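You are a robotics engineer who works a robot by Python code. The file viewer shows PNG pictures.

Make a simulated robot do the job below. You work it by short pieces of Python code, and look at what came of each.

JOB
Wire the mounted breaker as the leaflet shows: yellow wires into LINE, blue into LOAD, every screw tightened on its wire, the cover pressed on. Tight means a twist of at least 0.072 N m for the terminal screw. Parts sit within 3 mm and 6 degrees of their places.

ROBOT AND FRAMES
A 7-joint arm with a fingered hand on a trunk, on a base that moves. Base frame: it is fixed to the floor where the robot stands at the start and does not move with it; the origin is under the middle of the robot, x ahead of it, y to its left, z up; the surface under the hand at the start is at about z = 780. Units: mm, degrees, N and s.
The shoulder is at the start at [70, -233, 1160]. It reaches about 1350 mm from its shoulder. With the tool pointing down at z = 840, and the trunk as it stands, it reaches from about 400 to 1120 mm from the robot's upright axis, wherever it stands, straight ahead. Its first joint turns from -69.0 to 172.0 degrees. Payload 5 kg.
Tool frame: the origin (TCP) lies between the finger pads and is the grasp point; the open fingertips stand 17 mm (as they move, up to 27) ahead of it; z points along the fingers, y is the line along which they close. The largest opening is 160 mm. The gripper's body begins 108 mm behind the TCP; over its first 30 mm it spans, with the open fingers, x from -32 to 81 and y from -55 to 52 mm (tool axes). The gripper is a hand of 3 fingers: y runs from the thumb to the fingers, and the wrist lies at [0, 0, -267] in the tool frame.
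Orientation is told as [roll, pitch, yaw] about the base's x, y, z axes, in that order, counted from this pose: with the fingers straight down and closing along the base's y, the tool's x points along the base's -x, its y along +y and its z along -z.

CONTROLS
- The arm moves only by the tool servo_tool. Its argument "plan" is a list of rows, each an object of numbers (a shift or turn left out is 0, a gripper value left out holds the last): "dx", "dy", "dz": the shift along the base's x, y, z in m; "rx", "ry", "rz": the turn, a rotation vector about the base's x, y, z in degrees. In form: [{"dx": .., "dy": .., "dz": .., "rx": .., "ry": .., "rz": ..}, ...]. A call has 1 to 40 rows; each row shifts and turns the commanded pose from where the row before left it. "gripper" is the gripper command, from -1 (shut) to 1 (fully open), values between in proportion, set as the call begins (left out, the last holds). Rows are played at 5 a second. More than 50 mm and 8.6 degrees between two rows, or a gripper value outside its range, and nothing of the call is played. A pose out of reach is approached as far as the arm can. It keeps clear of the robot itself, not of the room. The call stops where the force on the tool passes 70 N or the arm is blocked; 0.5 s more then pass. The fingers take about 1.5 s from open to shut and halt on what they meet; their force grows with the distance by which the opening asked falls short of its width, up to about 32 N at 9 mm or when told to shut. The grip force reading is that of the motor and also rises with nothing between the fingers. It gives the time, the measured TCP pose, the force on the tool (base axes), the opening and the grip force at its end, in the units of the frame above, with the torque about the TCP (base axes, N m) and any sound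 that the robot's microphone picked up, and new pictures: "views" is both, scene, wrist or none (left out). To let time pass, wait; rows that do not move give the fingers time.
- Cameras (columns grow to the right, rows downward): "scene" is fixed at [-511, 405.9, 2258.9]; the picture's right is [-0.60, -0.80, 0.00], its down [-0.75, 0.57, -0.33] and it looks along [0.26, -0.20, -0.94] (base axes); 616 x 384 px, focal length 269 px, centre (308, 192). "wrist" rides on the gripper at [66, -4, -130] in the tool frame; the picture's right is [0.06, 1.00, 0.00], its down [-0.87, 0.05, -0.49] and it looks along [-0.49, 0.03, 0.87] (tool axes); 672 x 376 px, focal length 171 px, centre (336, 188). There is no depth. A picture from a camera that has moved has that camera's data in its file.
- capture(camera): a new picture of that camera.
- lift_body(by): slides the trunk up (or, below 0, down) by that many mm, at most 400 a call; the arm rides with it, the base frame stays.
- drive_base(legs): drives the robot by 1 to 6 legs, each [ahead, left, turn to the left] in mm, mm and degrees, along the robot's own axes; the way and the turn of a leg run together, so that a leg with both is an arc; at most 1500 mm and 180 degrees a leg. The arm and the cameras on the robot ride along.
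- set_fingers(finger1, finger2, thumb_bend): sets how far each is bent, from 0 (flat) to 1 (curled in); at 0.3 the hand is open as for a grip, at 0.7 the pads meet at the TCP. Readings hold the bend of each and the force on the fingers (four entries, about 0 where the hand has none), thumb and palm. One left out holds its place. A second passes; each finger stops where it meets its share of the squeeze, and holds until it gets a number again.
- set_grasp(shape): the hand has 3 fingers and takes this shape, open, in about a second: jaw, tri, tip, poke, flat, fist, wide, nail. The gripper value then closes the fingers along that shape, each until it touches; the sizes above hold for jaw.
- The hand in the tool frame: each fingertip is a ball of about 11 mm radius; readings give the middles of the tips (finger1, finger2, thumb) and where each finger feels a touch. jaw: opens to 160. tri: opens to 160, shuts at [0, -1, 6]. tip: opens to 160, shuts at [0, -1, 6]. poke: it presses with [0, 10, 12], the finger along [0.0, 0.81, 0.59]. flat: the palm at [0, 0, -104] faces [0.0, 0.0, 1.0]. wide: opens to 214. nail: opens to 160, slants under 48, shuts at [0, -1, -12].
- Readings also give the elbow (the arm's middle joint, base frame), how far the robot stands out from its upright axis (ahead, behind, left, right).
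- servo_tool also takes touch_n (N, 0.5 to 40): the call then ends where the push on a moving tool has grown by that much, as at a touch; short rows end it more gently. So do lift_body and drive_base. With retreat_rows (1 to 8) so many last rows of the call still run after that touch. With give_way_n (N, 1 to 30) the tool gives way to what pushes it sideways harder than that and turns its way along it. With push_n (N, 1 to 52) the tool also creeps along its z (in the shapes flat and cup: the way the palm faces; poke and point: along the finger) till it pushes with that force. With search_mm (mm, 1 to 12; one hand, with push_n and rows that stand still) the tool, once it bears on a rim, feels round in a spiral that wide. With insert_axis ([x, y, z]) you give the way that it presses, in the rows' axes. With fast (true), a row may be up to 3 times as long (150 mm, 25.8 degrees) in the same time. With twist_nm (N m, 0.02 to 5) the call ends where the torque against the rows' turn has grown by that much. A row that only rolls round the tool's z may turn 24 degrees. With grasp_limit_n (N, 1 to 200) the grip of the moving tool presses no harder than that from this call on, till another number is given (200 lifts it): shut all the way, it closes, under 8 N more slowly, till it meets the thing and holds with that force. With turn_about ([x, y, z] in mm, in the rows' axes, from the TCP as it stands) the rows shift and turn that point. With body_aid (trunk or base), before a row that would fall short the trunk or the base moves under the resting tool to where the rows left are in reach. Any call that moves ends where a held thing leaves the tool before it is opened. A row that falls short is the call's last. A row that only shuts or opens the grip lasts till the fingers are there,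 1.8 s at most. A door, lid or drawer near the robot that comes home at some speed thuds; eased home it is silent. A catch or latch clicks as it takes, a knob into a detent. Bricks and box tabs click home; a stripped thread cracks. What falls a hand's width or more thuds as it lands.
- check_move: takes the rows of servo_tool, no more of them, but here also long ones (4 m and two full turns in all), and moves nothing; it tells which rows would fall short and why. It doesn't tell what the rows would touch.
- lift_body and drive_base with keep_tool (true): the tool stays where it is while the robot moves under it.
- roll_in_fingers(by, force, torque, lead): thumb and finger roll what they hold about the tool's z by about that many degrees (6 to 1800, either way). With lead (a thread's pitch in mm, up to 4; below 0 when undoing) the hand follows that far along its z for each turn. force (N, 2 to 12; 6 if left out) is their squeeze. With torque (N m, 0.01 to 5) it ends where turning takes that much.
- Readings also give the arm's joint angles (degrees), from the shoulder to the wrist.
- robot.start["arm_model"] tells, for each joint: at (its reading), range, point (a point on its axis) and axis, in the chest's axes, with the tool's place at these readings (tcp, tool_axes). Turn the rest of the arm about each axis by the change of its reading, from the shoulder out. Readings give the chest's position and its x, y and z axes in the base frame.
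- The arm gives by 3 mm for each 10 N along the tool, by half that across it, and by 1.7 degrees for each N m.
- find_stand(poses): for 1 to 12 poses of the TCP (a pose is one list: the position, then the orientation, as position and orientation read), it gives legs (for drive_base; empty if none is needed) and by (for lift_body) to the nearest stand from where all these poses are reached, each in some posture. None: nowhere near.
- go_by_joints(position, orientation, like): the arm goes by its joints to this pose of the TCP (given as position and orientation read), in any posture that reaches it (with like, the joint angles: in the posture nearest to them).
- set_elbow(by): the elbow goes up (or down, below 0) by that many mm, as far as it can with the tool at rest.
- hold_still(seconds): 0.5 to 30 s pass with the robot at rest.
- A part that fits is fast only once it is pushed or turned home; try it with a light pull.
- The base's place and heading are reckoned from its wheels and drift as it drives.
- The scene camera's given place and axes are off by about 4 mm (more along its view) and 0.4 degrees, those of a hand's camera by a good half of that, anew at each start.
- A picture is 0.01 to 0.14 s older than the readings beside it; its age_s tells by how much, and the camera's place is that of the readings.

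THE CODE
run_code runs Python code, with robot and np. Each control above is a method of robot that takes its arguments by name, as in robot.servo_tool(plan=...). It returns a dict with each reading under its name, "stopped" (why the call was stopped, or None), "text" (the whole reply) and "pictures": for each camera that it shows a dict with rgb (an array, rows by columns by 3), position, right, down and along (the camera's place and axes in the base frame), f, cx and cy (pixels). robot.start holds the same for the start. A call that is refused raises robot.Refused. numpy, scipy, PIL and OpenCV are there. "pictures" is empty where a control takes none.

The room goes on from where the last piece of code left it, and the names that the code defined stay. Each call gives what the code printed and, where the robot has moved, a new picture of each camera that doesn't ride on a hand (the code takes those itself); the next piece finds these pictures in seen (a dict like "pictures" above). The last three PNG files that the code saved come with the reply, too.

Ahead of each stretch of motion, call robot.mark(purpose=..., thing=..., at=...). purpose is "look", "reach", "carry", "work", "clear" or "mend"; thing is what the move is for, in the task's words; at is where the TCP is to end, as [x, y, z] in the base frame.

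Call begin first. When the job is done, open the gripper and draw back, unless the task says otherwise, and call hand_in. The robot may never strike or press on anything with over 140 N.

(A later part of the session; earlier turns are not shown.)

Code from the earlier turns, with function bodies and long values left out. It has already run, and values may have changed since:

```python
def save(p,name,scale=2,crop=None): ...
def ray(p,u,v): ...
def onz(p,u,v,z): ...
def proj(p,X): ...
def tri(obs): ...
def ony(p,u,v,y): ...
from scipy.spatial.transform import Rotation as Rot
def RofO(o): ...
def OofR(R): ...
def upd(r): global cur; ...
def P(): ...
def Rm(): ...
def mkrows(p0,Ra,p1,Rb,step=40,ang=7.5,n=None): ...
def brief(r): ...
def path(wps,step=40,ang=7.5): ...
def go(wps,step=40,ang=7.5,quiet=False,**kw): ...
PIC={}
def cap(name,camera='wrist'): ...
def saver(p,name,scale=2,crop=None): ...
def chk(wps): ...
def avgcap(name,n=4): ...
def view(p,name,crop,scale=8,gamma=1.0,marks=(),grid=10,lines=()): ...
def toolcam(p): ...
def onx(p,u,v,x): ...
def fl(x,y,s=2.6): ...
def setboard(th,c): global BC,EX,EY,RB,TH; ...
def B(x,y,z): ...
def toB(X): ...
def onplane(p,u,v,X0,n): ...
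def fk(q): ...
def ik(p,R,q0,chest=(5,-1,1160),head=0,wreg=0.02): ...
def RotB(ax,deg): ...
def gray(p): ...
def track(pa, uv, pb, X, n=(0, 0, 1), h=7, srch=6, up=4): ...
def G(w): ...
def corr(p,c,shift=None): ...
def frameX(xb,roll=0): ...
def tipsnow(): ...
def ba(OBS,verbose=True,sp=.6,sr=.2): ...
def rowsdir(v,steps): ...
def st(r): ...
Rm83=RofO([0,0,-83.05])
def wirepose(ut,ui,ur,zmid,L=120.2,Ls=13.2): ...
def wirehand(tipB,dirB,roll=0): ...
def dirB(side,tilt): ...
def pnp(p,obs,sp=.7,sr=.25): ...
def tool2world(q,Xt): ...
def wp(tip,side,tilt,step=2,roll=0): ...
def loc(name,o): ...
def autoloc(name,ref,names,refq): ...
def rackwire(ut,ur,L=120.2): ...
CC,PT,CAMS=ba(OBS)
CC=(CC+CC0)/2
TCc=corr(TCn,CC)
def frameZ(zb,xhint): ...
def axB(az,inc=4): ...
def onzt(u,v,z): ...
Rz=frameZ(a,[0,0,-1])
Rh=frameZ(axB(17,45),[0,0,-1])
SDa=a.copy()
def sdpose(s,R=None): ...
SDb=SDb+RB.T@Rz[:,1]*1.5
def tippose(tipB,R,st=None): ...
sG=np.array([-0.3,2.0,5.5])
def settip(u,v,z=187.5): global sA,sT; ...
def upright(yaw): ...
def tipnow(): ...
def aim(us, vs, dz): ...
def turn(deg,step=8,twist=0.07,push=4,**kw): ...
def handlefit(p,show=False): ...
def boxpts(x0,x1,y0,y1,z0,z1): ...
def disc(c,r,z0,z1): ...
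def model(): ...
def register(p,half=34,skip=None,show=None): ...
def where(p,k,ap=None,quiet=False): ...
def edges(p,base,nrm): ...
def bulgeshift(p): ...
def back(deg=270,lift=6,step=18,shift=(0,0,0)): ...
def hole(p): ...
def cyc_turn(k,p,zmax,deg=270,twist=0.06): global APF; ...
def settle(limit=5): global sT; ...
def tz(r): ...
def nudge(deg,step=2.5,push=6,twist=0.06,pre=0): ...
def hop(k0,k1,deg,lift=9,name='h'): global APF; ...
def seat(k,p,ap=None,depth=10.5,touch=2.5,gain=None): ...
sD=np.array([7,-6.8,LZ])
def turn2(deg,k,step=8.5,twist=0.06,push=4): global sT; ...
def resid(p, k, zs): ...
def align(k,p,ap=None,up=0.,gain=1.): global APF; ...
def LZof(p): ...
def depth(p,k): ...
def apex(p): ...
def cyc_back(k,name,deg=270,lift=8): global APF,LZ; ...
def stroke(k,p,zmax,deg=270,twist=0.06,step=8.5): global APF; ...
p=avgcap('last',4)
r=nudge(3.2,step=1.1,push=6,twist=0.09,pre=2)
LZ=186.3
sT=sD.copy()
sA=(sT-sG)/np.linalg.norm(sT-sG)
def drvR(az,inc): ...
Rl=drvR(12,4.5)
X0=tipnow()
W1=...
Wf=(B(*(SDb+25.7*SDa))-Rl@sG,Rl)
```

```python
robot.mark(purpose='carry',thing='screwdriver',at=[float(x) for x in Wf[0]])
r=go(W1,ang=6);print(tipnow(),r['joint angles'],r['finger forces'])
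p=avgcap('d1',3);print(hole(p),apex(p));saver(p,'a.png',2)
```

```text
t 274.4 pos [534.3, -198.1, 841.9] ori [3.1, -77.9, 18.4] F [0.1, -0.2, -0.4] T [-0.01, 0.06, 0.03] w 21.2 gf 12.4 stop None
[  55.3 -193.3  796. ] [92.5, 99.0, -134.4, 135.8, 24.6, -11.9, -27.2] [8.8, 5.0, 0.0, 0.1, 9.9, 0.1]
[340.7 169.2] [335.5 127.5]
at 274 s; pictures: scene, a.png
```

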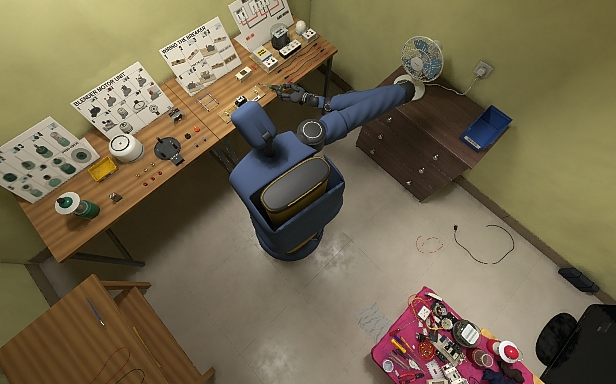

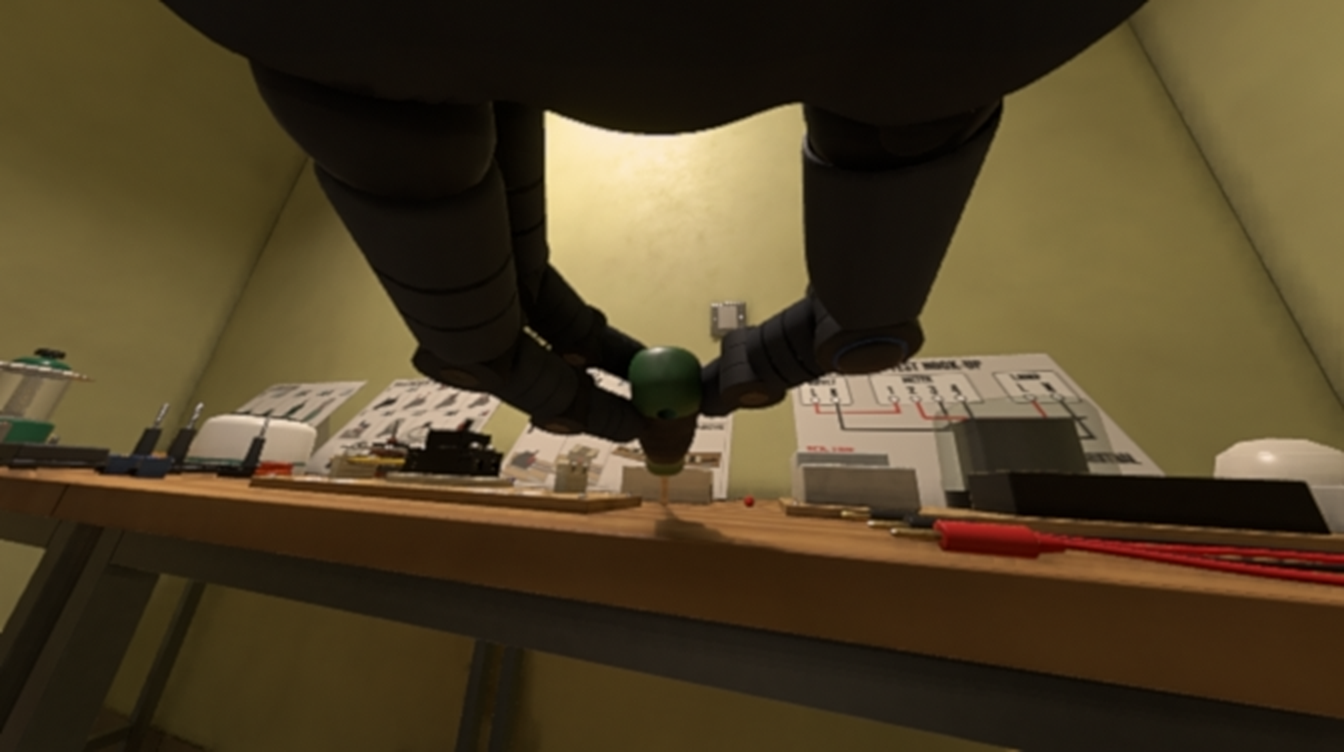

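```python
Wm=(Wf[0]+[0,0,9],drvR(12,6.5),12)
r=go([Wm,(Wf[0]-[0,0,3],Rl,2.5)],touch_n=3.0);print(toB(P()),tipnow(),r['finger forces'])
p=avgcap('d2',3);print(hole(p));saver(p,'a.png',4,(240,90,440,240))
```

```text
t 277.6 pos [529.7, -204.2, 796.7] ori [4.7, -87.8, 17.0] F [-0.7, -0.6, 0.4] T [-0.01, -0.02, -0.04] w 21.7 gf 13.1 stop stopped in row 9: the force on the tool changed by as much as was asked; the commanded pose now lies on the row's line, as far along as the tool got
[-126.5 -237.9  796.7] [  55.  -197.1  782.6] [6.2, 5.1, 0.0, 0.0, 8.2, 0.0]
[339.2 168.1]
at 278 s; pictures: scene, a.png
```

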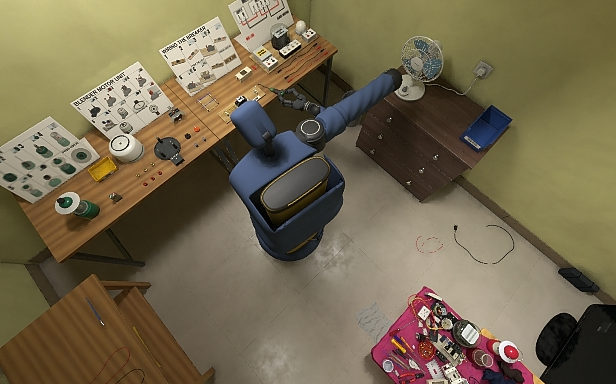

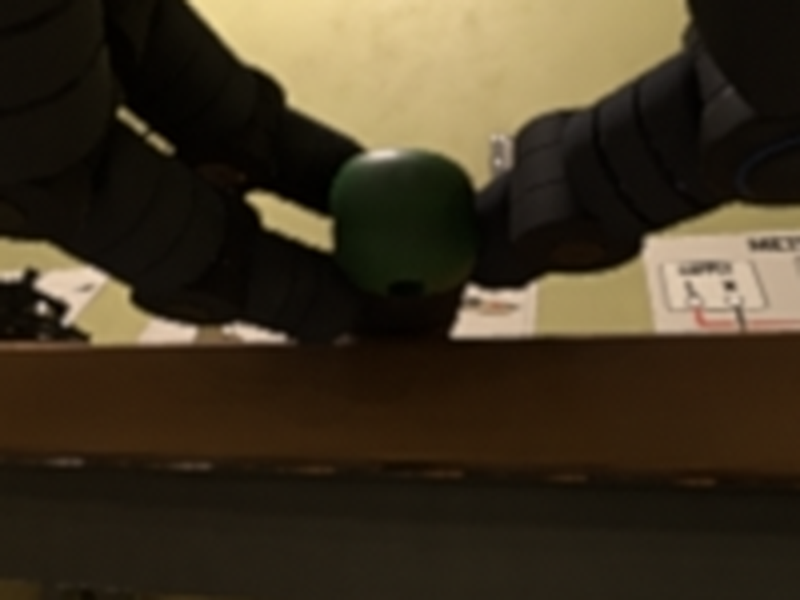

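```python
robot.mark(purpose='clear',thing='screwdriver',at=[float(x) for x in B(*(SDb+[-12,0,48]))])
Prel,Rrel=P(),Rm()
r=upd(robot.servo_tool(plan=[{}],gripper=G(44)));st(r)
p=avgcap('d3',3);print(hole(p));saver(p,'a.png',4,(240,90,440,240))
```

```text
279.5 [-128.  -236.9  796.9] [4.7, -87.7, 17.0] F [-0.35, -0.04, 0.38] ff [0.0, 0.0, 0.0, 0.0, 0.0, 0.0] tips [[14.9, 33.2, 6.3], [-15.1, 33.1, 5.9], [-0.2, -34.4, 5.4]] touch None None
[338.1 167.9]
at 280 s; pictures: scene, a.png
```

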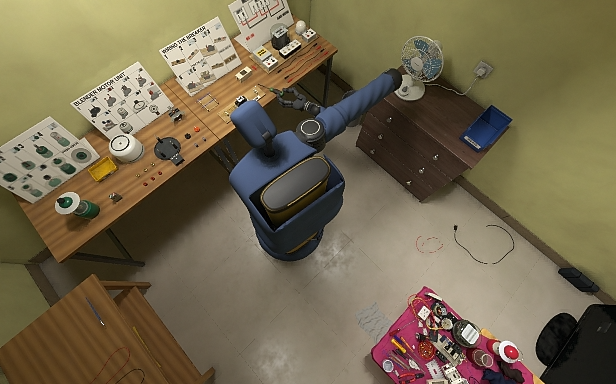

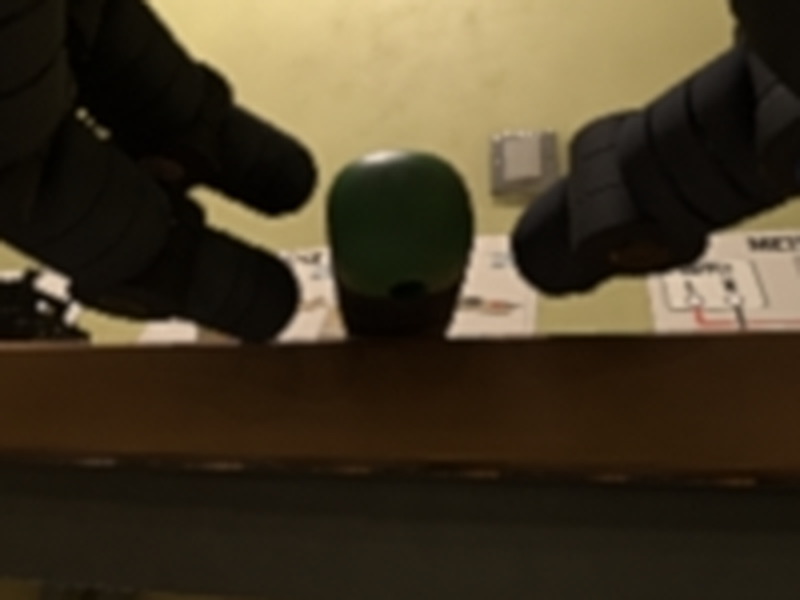

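```python
Wa=[(Prel-Rrel[:,2]*14+[0,0,16],Rrel,12),(B(*(SDb+[-12,0,55])),Rh,25),(B(-60,-150,925),RofO([0,-10,0]))]
Wb=[(B(120,120,900),Rm83),(B(146,160,850),Rm83),(B(146,160,812),Rm83,15)]
chk(Wa+Wb)
r=go(Wa,ang=8)
p=avgcap('d4',3);saver(p,'a.png',2)
r=upd(robot.set_grasp(shape='nail'))
robot.mark(purpose='reach',thing='first blue wire',at=[float(x) for x in B(146,160,792.4)])
r=go(Wb,ang=8,gripper=G(8),grasp_limit_n=200);st(r);print(r['joint angles'])
p=avgcap('b1',4);view(p,'b.png',(290,90,390,260),6,0.8)
```

```text
every row is in reach
fingertips at the last pose, as now bent (base frame): [[784.0, 242.0, 806.0], [788.0, 212.0, 806.0], [720.0, 219.0, 807.0]]
t 283.6 pos [586.4, -108.1, 925.1] ori [0.1, -9.9, 0.0] F [0.1, -1.0, 0.9] T [-0.03, 0.0, 0.06] w 44.3 gf 0.1 stop None
t 289.0 pos [751.4, 221.6, 813.7] ori [-0.5, 0.0, -83.2] F [0.1, -0.7, -0.7] T [0.01, -0.01, -0.04] w 6.5 gf 0.0 stop None
289.0 [145.1 157.9 813.7] [-0.5, 0.0, -83.2] F [0.1, -0.7, -0.7] ff [0.0, 0.0, 0.1, 0.0, 0.0, 0.0] tips [[15.0, 14.2, -10.9], [-14.7, 14.2, -12.3], [-0.2, -16.6, -12.7]] touch None None
[107.1, 14.1, -115.1, 87.3, -70.2, 17.5, 155.6]
at 289 s; pictures: scene, a.png, b.png
```

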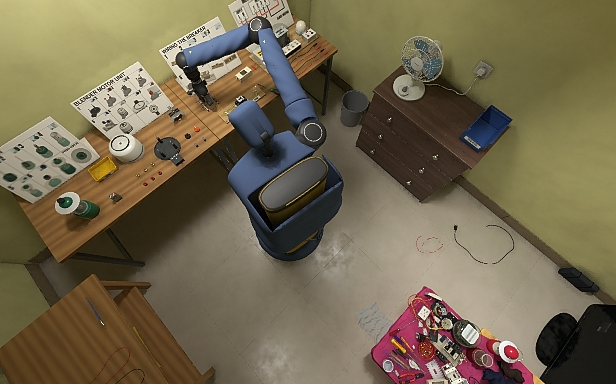

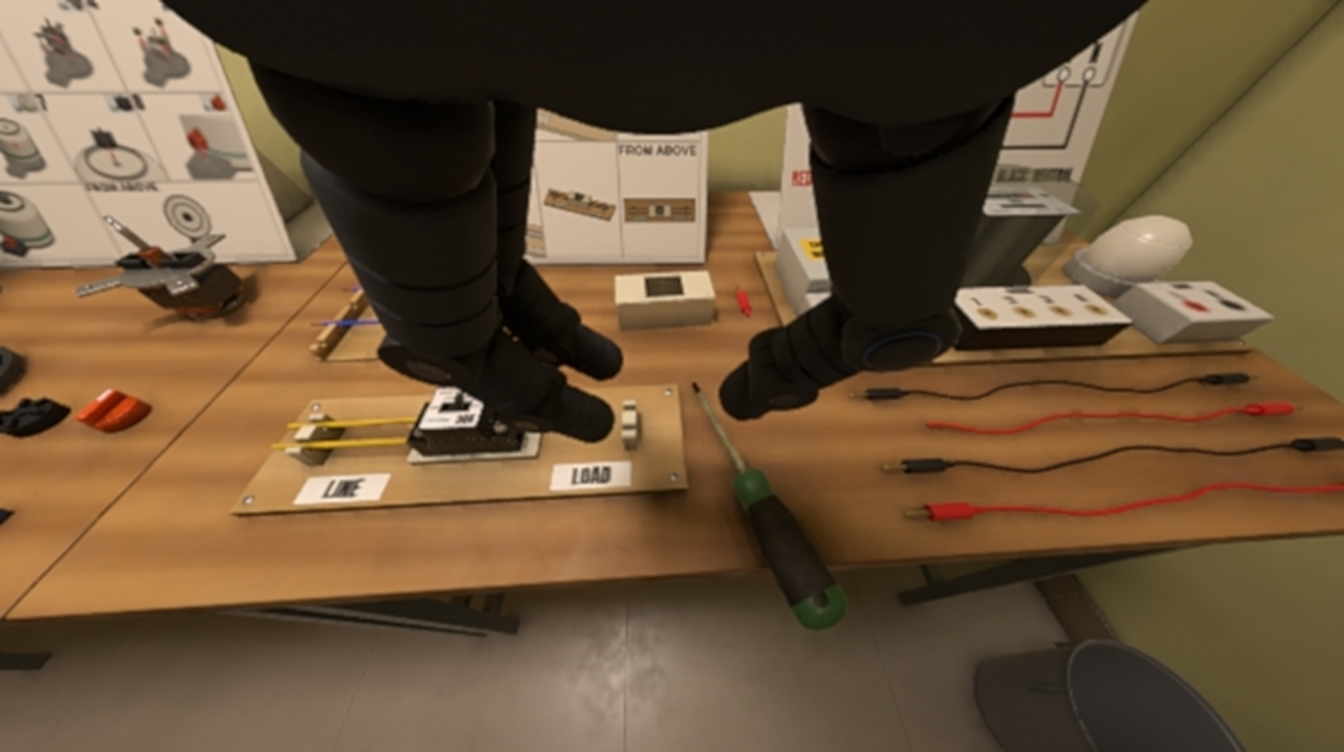

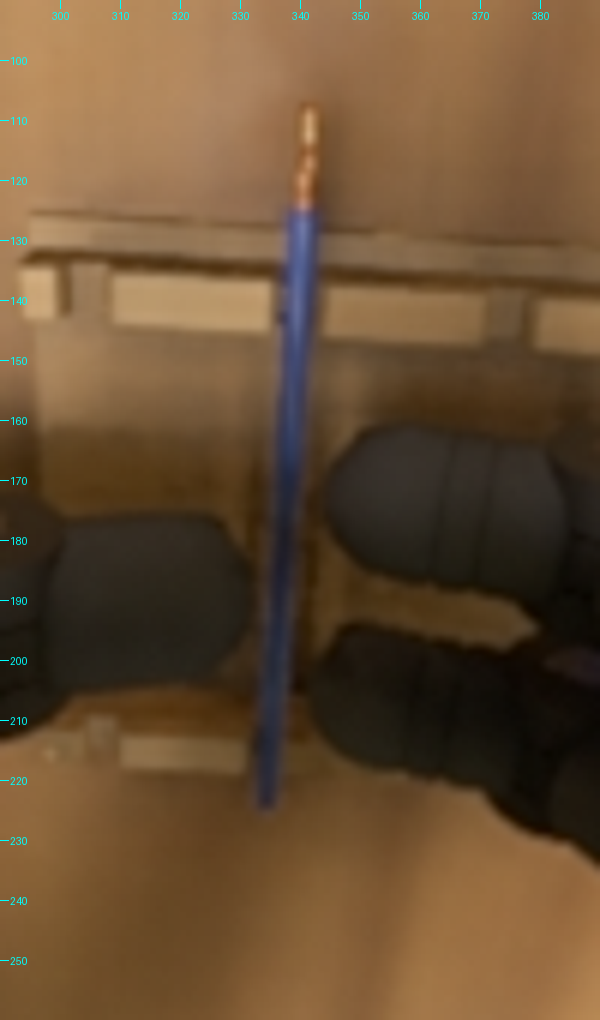

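```python
a,b=rackwire((341.6,107.0),(334.2,224.8));print(a,b,proj(TCc,a+(b-a)*13.2/120.2))
print(toB(P()+Rm()@a),toB(P()+Rm()@b))
m=a+(b-a)*a[0]/(a[0]-b[0]);print('mid',m)
view(PIC['b1'],'a.png',(325,98,355,135),20,0.8);view(PIC['b1'],'b.png',(320,205,350,235),20,0.8)
```

```text
[57.8 -1.1 16.4] [-62.4  -0.1  16.4] [340.5 124.7]
[144.  215.8 797.3] [144.7  95.6 797.3]
mid [ 0.  -0.6 16.4]
at 289 s; pictures: a.png, b.png
```

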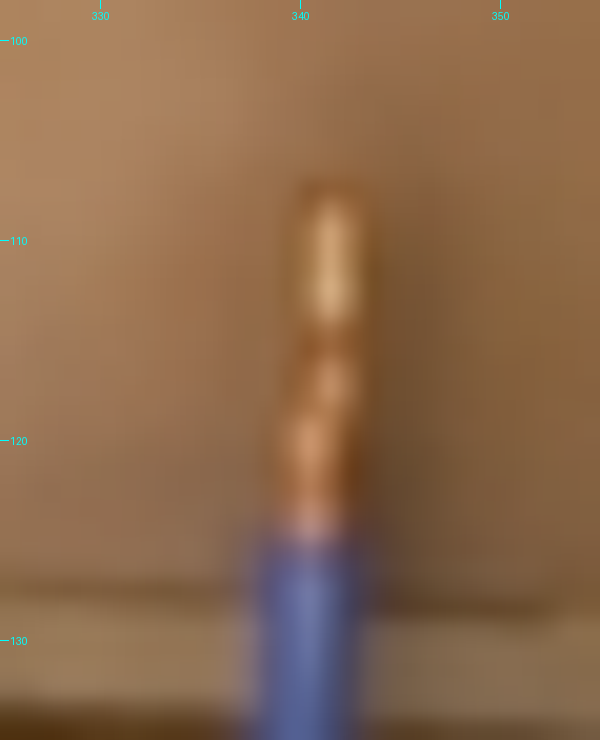

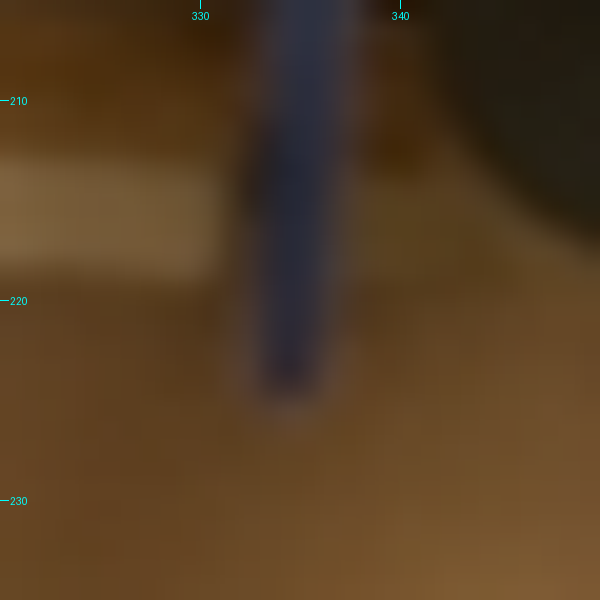

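```python
d=Rm()@np.array([a[0]-56.6,m[1]+1.2,m[2]+3.5]);print(d)
r=upd(robot.servo_tool(plan=rowsdir(d,[.25,.25,.25,.15,.1])+[{}],touch_n=4));st(r)
p=avgcap('b2',3);view(p,'a.png',(290,90,390,260),5,0.8)
if r['stopped'] is None:
    r=upd(robot.servo_tool(plan=[{}],gripper=-1,grasp_limit_n=5));st(r);print(r['grip_width'],r['gripper_force'])
    robot.mark(purpose='carry',thing='first blue wire',at=[float(x) for x in B(9,-81,804)])
    r=upd(robot.servo_tool(plan=rowsdir([0,0,1],[5,8])));st(r)
    p=avgcap('b3',4);view(p,'b.png',(290,90,390,260),6,0.8)
```

```text
[  0.3   1.3 -19.9]
290.4 [146.8 160.2 792.9] [-0.5, -0.1, -83.2] F [-0.1, 0.3, 0.3] ff [0.1, 0.0, 0.0, 0.0, 0.1, 0.0] tips [[15.0, 14.2, -10.9], [-14.7, 14.2, -12.3], [-0.2, -16.6, -12.7]] touch None None
291.3 [146.7 160.2 793.1] [-0.5, -0.1, -83.2] F [-0.34, -0.19, 0.08] ff [1.3, 0.4, 0.0, 0.0, 2.2, 0.1] tips [[15.2, 9.0, -12.3], [-15.3, 9.3, -11.8], [0.1, -10.5, -12.1]] touch [[14.4, 0.4, -4.6], None, [0.5, -1.7, -3.5]] None
0.0 5.3
292.2 [144.6 159.9 805.5] [-0.5, -0.1, -83.2] F [0.6, -0.1, 0.3] ff [2.3, 1.9, 0.0, 0.0, 4.5, 0.0] tips [[15.2, 9.0, -12.3], [-15.3, 9.3, -11.8], [0.1, -10.5, -12.1]] touch [[14.5, 0.6, -4.0], [-16.0, 2.1, -3.1], [-0.3, -2.0, -3.7]] None
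at 292 s; pictures: scene, a.png, b.png
```

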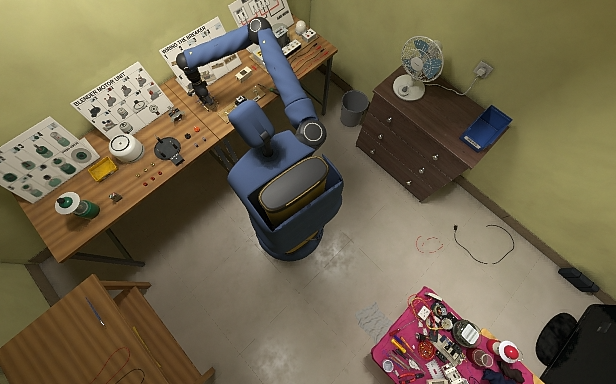

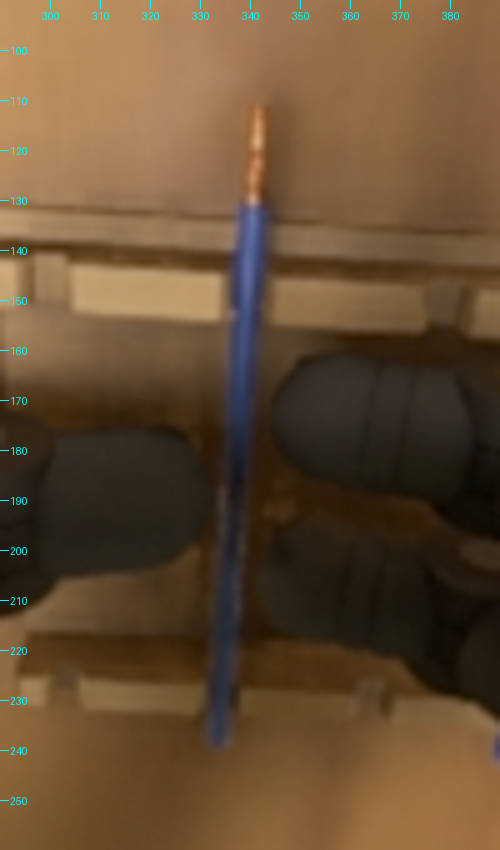

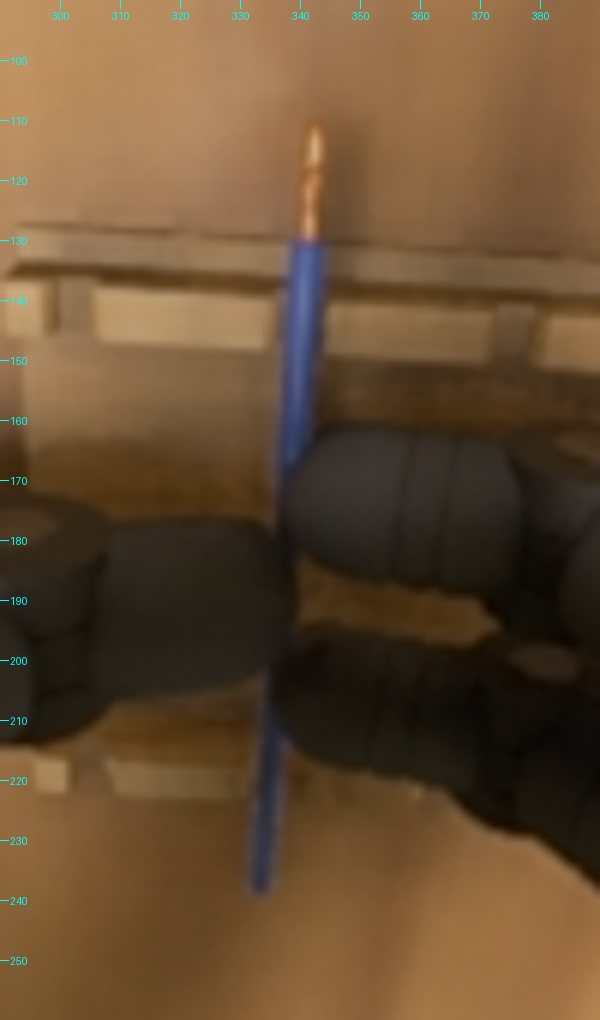

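```python
wt,wd=wirepose((342.6,110.2),(341.2,130.0),(333.2,239.0),-3.6);print(wt,wd)
off=np.zeros(3)
Wc=[(P()+[0,0,25],None,15),(B(125,110,875),None),wp([25,-30,880],-1,3,40),wp([9,-48,845],-1,10,25),wp([9,-46,820],-1,10,15),wp([9,-44,807.3],-1,10,8)]
for w in Wc: print(toB(w[0]),None if w[1] is None else OofR(w[1]))
chk(Wc+[wp([9,-23,807.3],-1,0.6)]);print({k:toB(v).round(1).tolist() for k,v in PT.items()})
```

```text
tip [57.2 -0.9 -2.8] rear [-63.   -0.9  -4.4] res [-0.   0.1  0.4]
[57.2 -0.9 -2.8] [ 1. -0.  0.]
[144.6 159.9 830.5] None
[125. 110. 875.] None
[ 25.9 -87.2 879.5] [  0.   -2.3 -83.1]
[   9.9 -104.9  851.4] [  0.   -9.3 -83.1]
[   9.9 -102.9  826.4] [  0.   -9.3 -83.1]
[   9.9 -100.9  813.7] [  0.   -9.3 -83.1]
every row is in reach
fingertips at the last pose, as now bent (base frame): [[654.0, -15.0, 816.0], [658.0, -45.0, 816.0], [637.0, -33.0, 817.0]]
{'bsFL': [40.6, 156.4, 790.1], 'bsFR': [40.3, -155.7, 790.1], 'bsNR': [-41.5, -155.4, 790.4], 'cFL': [49.5, 165.1, 786.2], 'labLINE1': [-26.0, 62.1, 790.9], 'labLINE2': [-26.0, 122.3, 791.1], 'labLOAD': [-26.0, -121.1, 791.3], 'scrLn': [-9.1, 29.3, 825.3], 'scrLf': [9.1, 29.3, 825.2], 'topNL': [-17.6, 17.8, 835.9], 'topFL': [16.5, 18.7, 836.0], 'topFR': [16.5, -22.1, 835.0], 'topNR': [-18.2, -21.9, 834.6], 'baseFL': [20.3, 49.5, 797.4], 'baseNL': [-20.4, 49.1, 797.0], 'sadLn': [-14.2, 122.3, 813.7], 'sadLm': [-0.0, 122.1, 813.7], 'sadLf': [15.3, 122.2, 812.8], 'sadRn': [-14.4, -122.2, 814.1], 'sadRm': [-0.0, -121.6, 814.6], 'sadRf': [14.6, -120.3, 815.4], 'y1a': [115.1, 95.6, 797.2], 'y2a': [175.0, 96.5, 796.5], 'b2a': [205.3, 96.0, 796.0], 'y1r': [114.8, 95.6, 796.7], 'y1i': [114.5, 203.2, 799.2], 'y1t': [114.9, 216.5, 797.2], 'b1r': [143.5, 97.2, 798.6], 'b1i': [145.5, 202.8, 793.9], 'b1t': [144.9,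 216.2, 796.6], 'y2r': [172.2, 96.7, 800.2], 'y2i': [174.2, 203.3, 797.8], 'y2t': [174.7, 215.6, 797.2], 'b2r': [201.1, 96.4, 800.3], 'b2i': [204.6, 202.9, 796.8], 'b2t': [205.7, 216.0, 795.8], 'bsNL': [-41.5, 156.2, 790.0], 'lab3': [-46.3, 62.0, 790.5], 'lab4': [-46.7, 122.7, 789.8], 'wt': [4.1, 89.5, 800.0], 'wi': [15.4, 96.6, 797.5], 'sdt': [97.6, 32.0, 785.0], 'cvNL': [135.0, -105.9, 818.1], 'win2': [141.8, -137.3, 819.6], 'win3': [178.2, -135.8, 819.5], 'sdhole': [99.4, -158.2, 810.7], 'sdblack': [97.9, 17.0, 788.1], 'cvNR': [138.8, -206.6, 821.0], 'cvFR': [189.3, -212.5, 816.0], 'win1': [141.2, -171.0, 823.4], 'win4': [183.5, -183.8, 814.0]}
at 292 s; pictures: scene
```

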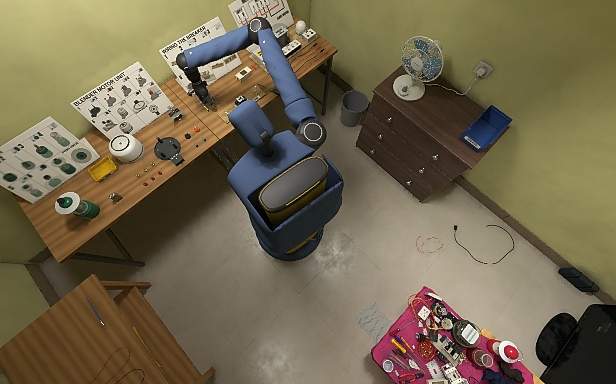

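```python
r=go(Wc,ang=6);st(r);print(r['joint angles'])
p=avgcap('b4',6);q=corr(p,CC)
for k,v in {'baseFR':(20.3,-49.3,797),'baseNR':(-20.3,-49.3,797),'scrRf':(9,-29.3,825.3),'scrRn':(-9,-29.3,825.3),'holeRf':(9,-36.8,807.3),'holeRn':(-9,-36.8,807.3)}.items(): PT[k]=B(*v)
for k in ['baseFR','baseNR','scrRf','scrRn','holeRf','holeRn','sadRm','sadRn','sadRf','labLOAD','bsFR','bsNR']: print(k,proj(q,PT[k]))
view(q,'a.png',(280,50,390,150),10,0.7,marks=[PT[k] for k in ['baseFR','baseNR','scrRf','scrRn','holeRf','holeRn']])
view(q,'b.png',(220,30,450,270),4,0.7,marks=[PT[k] for k in ['sadRm','sadRn','sadRf','labLOAD','bsFR','bsNR']])
```

```text
t 296.0 pos [650.5, -50.9, 812.2] ori [0.4, -9.4, -83.0] F [0.6, 0.2, 0.3] T [0.03, 0.01, 0.0] w 0.0 gf 5.1 stop None
296.0 [  12.  -100.4  812.2] [0.4, -9.4, -83.0] F [0.6, 0.2, 0.3] ff [2.3, 1.9, 0.0, 0.0, 4.3, 0.0] tips [[15.2, 9.0, -12.3], [-15.3, 9.3, -11.8], [0.1, -10.5, -12.1]] touch [[15.1, 1.6, -3.8], [-14.8, 2.0, -3.5], [0.5, -2.1, -3.8]] None
[116.4, 35.4, -126.7, 110.8, -72.0, 8.0, 152.9]
baseFR [352.8 116.3]
baseNR [298.3 112.5]
scrRf [340.6  92. ]
scrRn [307.5  89.5]
holeRf [339.2  99.9]
holeRn [311.6  97.9]
sadRm [322.6 201.5]
sadRn [307.1 200.8]
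sadRf [338.4 201.8]
labLOAD [298.8 184.3]
bsFR [357.9 210.1]
bsNR [287.5 206.7]
at 296 s; pictures: scene, a.png, b.png
```

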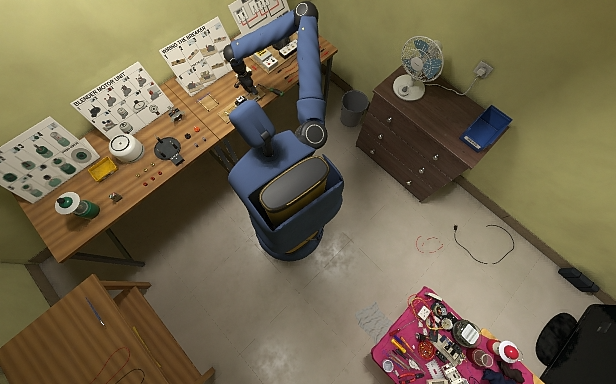

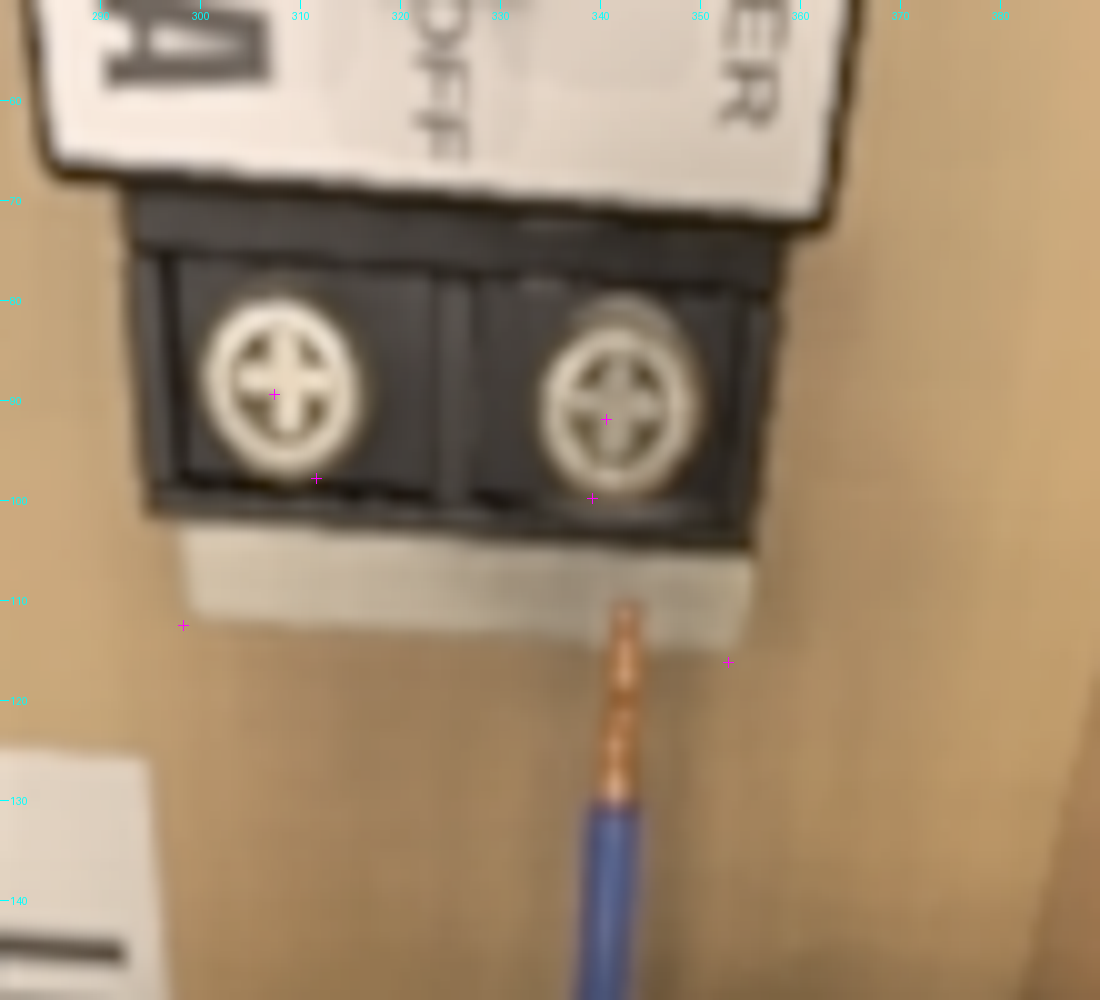

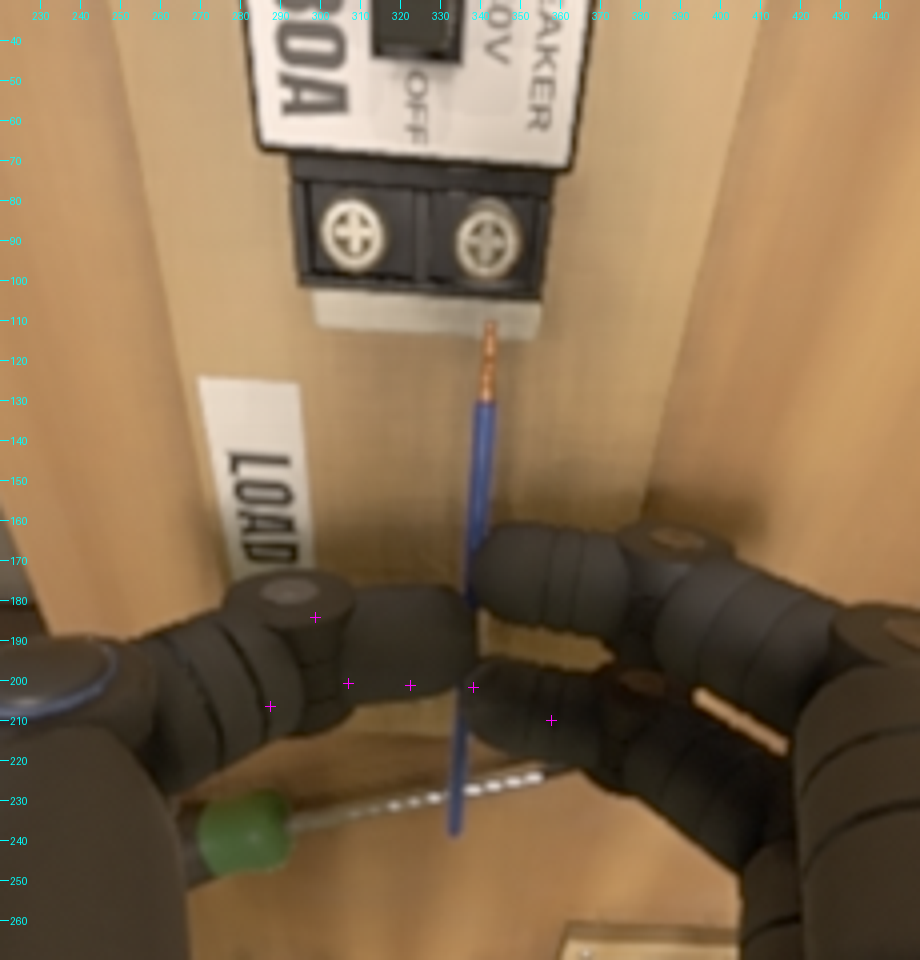

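```python
PT['labR1']=B(-26,-62,790.7);PT['labR3']=B(-46.3,-62,790.5);PT['blkNR']=B(-17.5,-20,839);PT['blkFR']=B(17.5,-20,839);PT['shNR']=B(-17.5,-36.8,822.4);PT['shFR']=B(17.5,-36.8,822.4)
obs=[('scrRn',(308.2,88.4)),('scrRf',(341.9,90.9)),('baseNR',(299.0,111.6)),('baseFR',(354.3,115.1)),('labR1',(294.8,126.0)),('labR3',(269.6,124.2)),('blkNR',(284.8,67.8)),('blkFR',(363,72.9)),('shNR',(294.4,101.5)),('shFR',(355.4,105.4))]
qb4=loc('b4',obs)
view(qb4,'a.png',(260,50,390,150),9,0.7,marks=[PT[k] for k,_ in obs]+[tool2world(qb4,wt)])
```

```text
shift [-0.27 -0.77 -0.22 -0.01  0.08 -0.3 ] res [ 0.28 -0.13 -0.05 -0.32  0.25  0.22 -0.34  0.24 -0.09 -0.22 -0.08 -0.07 -0.68  0.12  0.18  0.77  0.48 -0.21 -0.18 -0.1 ]
b4 tip [ 11.2 -44.1 805.6] s98 [  11.  -140.6  822.7] tcp [  12.  -100.9  812.1] read [  12.  -100.4  812.2]
at 296 s; pictures: a.png
```

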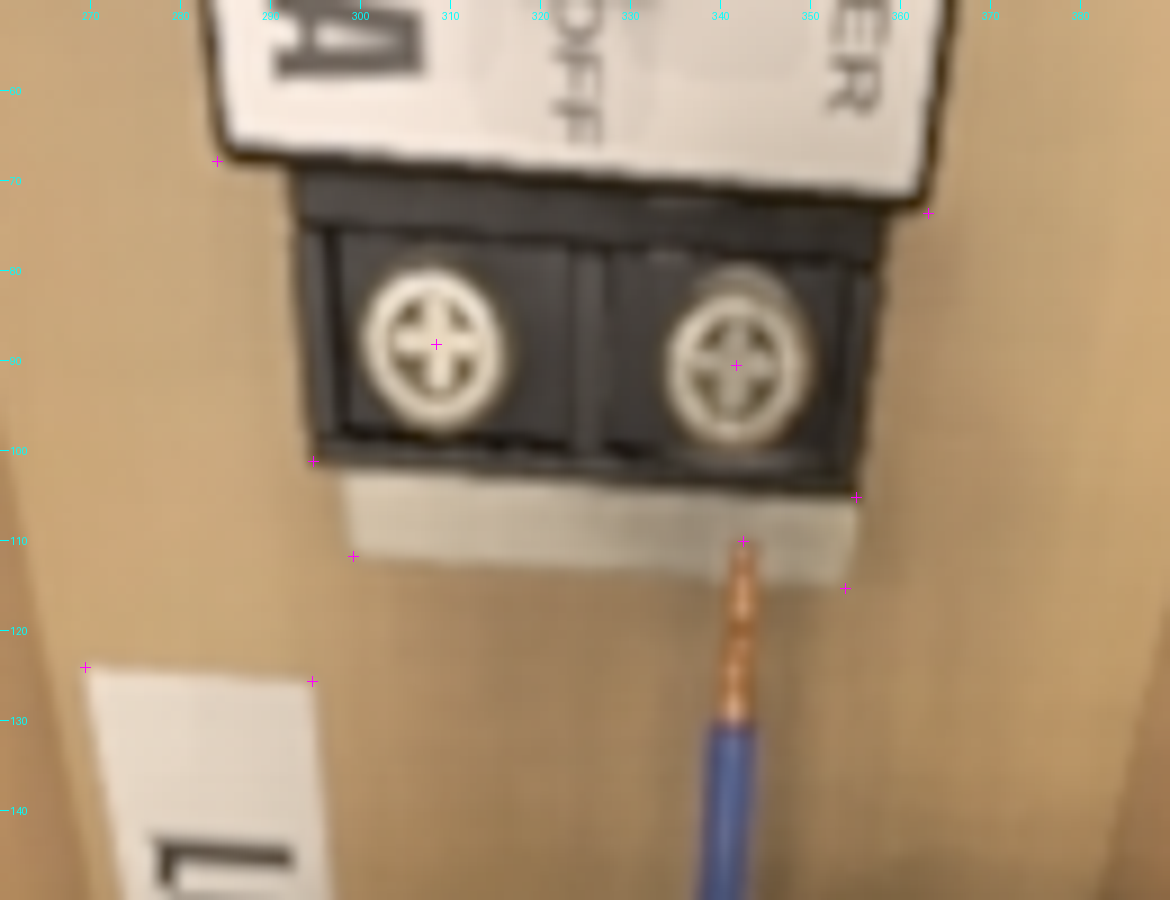

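```python
off=toB(P()+Rm()@wt)-toB(tool2world(qb4,wt));print(off)
robot.mark(purpose='work',thing='first blue wire into LOAD',at=[float(x) for x in wp([9,-25,807.3],-1,0.6)[0]])
r=go([wp([9,-41.5,807.3],-1,9.5,2),wp([9,-36,807.3],-1,8,2),wp([9,-30,807.3],-1,3.5,2)],ang=1.5,touch_n=2.5);st(r)
p=avgcap('b5',5);qb5=autoloc('b5','b4',[k for k,_ in obs],qb4)
view(qb5,'a.png',(260,50,400,260),5,0.7,marks=[PT[k] for k,_ in obs]+[tool2world(qb5,wt)])
```

```text
[-0.2  0.6  0. ]
t 298.1 pos [645.5, -38.2, 807.4] ori [0.1, -2.7, -82.9] F [-0.2, -0.9, -0.7] T [-0.03, 0.0, 0.01] w 0.0 gf 4.3 stop None
298.1 [  8.5 -87.2 807.4] [0.1, -2.7, -82.9] F [-0.2, -0.9, -0.7] ff [2.2, 1.9, 0.0, 0.0, 4.3, 0.0] tips [[15.2, 9.0, -12.3], [-15.3, 9.3, -11.8], [0.1, -10.5, -12.1]] touch [[14.2, 2.1, -3.8], [-14.9, 1.3, -3.1], [0.8, -1.2, -4.1]] None
10 features
shift [ 0.41  0.42  1.34 -0.11  0.03  0.03] res [-0.12 -0.08  0.01  0.16 -0.16 -0.35  0.12  0.16 -0.11  0.29 -0.15  0.29  0.09 -0.03  0.07 -0.07  0.05  0.02  0.16 -0.23]
b5 tip [  9.4 -30.9 808.6] s98 [   9.6 -128.7  814.7] tcp [ 10.4 -88.1 808.6] read [  8.5 -87.2 807.4]
at 298 s; pictures: scene, a.png
```

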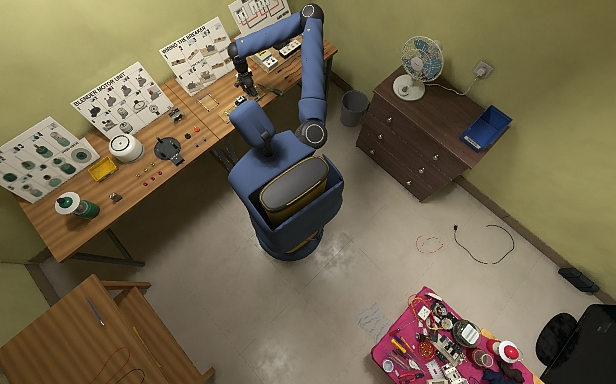

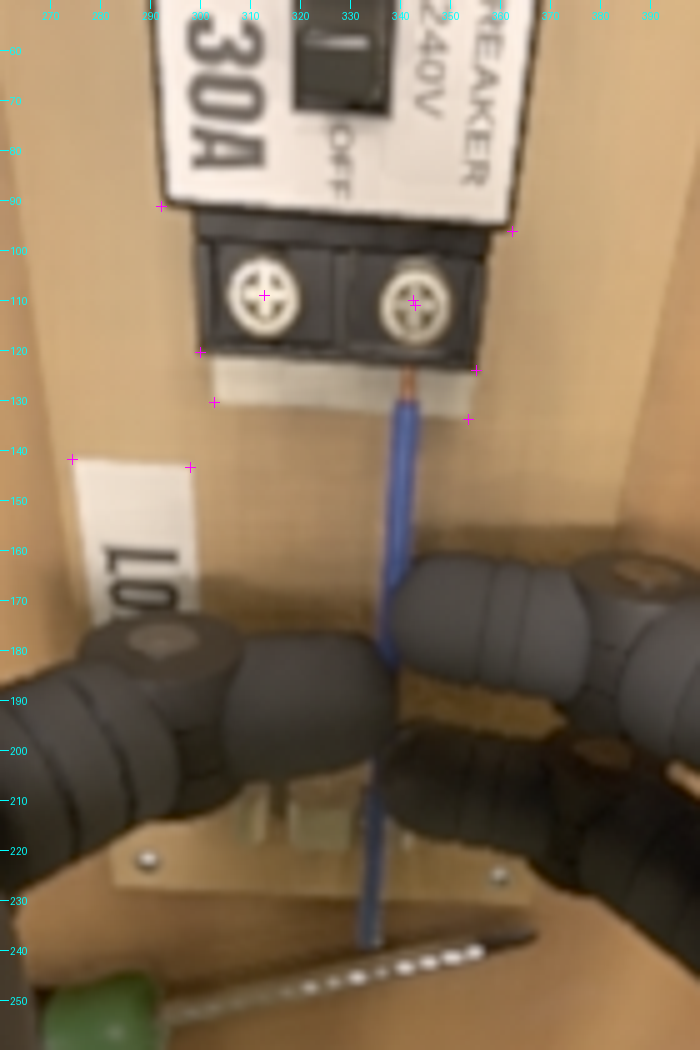

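```python
off=toB(P()+Rm()@wt)-toB(tool2world(qb5,wt));off[2]*=0.7;print(off)
r=go([wp([9,-28,807.3],-1,2,2),wp([9,-26.5,807.3],-1,0.6,1.5),wp([9,-22.5,807.3],-1,0.6,1.2)],ang=1.0,touch_n=2.5);st(r)
p=avgcap('b6',5);qb6=autoloc('b6','b5',[k for k,_ in obs],qb5)
view(qb6,'a.png',(280,90,390,260),6,0.7,marks=[tool2world(qb6,wt),tool2world(qb6,wt-120.2*wd),B(9,-145.5,807.5)])
```

```text
[-2.   1.  -0.8]
t 299.7 pos [644.7, -33.9, 805.0] ori [-0.1, 0.4, -83.3] F [0.0, -0.9, 0.9] T [-0.04, 0.0, 0.0] w 0.0 gf 5.1 stop stopped in row 5: the force on the tool changed by as much as was asked; the commanded pose now lies on the row's line, as far along as the tool got
299.7 [  8.3 -82.8 805. ] [-0.1, 0.4, -83.3] F [0.0, -0.9, 0.9] ff [2.5, 2.6, 0.0, 0.0, 6.1, 0.0] tips [[15.2, 9.0, -12.3], [-15.3, 9.3, -11.8], [0.1, -10.5, -12.1]] touch [[17.1, 1.8, -4.1], [-12.6, 1.5, -3.9], [1.7, -1.4, -3.9]] stopped in row 5: the force on the tool changed by as much as was asked; the commanded pose now lies on the row's line, as far along as the tool got
10 features
shift [-0.98 -0.09  1.25 -0.09  0.01  0.01] res [-0.27 -0.14 -0.1  -0.15  0.07  0.22  0.66  0.47 -0.01 -0.1  -0.08 -0.1  -0.14  0.05 -0.03  0.02 -0.    0.01  0.18 -0.01]
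b6 tip [  8.9 -26.2 807.7] s98 [   8.2 -124.2  808.5] tcp [  9.4 -83.3 804.6] read [  8.3 -82.8 805. ]
at 300 s; pictures: scene, a.png
```

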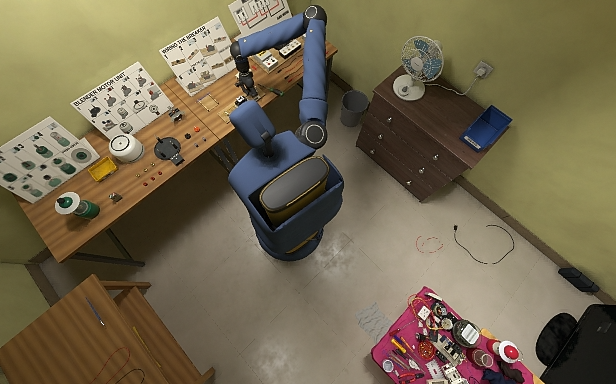

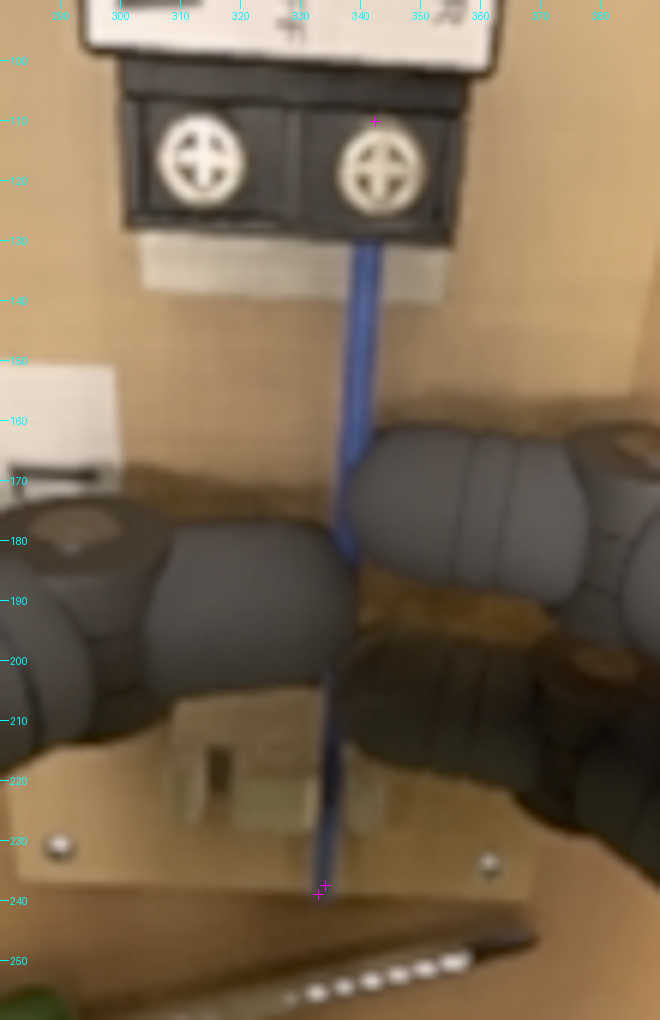

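```python
r=upd(robot.servo_tool(plan=rowsdir(EY,[1.3,1.3,1.4])+[{}],touch_n=7));st(r)
p=avgcap('b7',5);qb7=autoloc('b7','b6',[k for k,_ in obs],qb6)
view(qb7,'a.png',(300,200,380,260),14,0.7,marks=[tool2world(qb7,wt-120.2*wd),B(9,-145.5,807.5)])
view(qb7,'b.png',(290,95,380,155),12,0.7)
```

```text
300.7 [  7.7 -79.9 803.5] [-0.1, 0.4, -83.4] F [0.4, -2.5, 2.2] ff [2.0, 2.0, 0.0, 0.1, 5.5, 0.0] tips [[15.2, 9.0, -12.3], [-15.3, 9.3, -11.8], [0.1, -10.5, -12.1]] touch [[16.0, 2.1, -4.0], [-14.5, 1.4, -4.3], [2.5, -0.7, -4.0]] None
10 features
shift [-0.03 -0.1   0.06  0.05  0.16 -0.06] res [ 0.09  0.08  0.07  0.06 -0.18  0.1  -0.21 -0.41  0.07  0.1  -0.14 -0.14 -0.1   0.09  0.09  0.03  0.1  -0.17  0.06  0.06]
b7 tip [  8.7 -23.5 807.2] s98 [   7.8 -121.5  808. ] tcp [  9.1 -80.7 804.2] read [  7.7 -79.9 803.5]
at 301 s; pictures: scene, a.png, b.png
```

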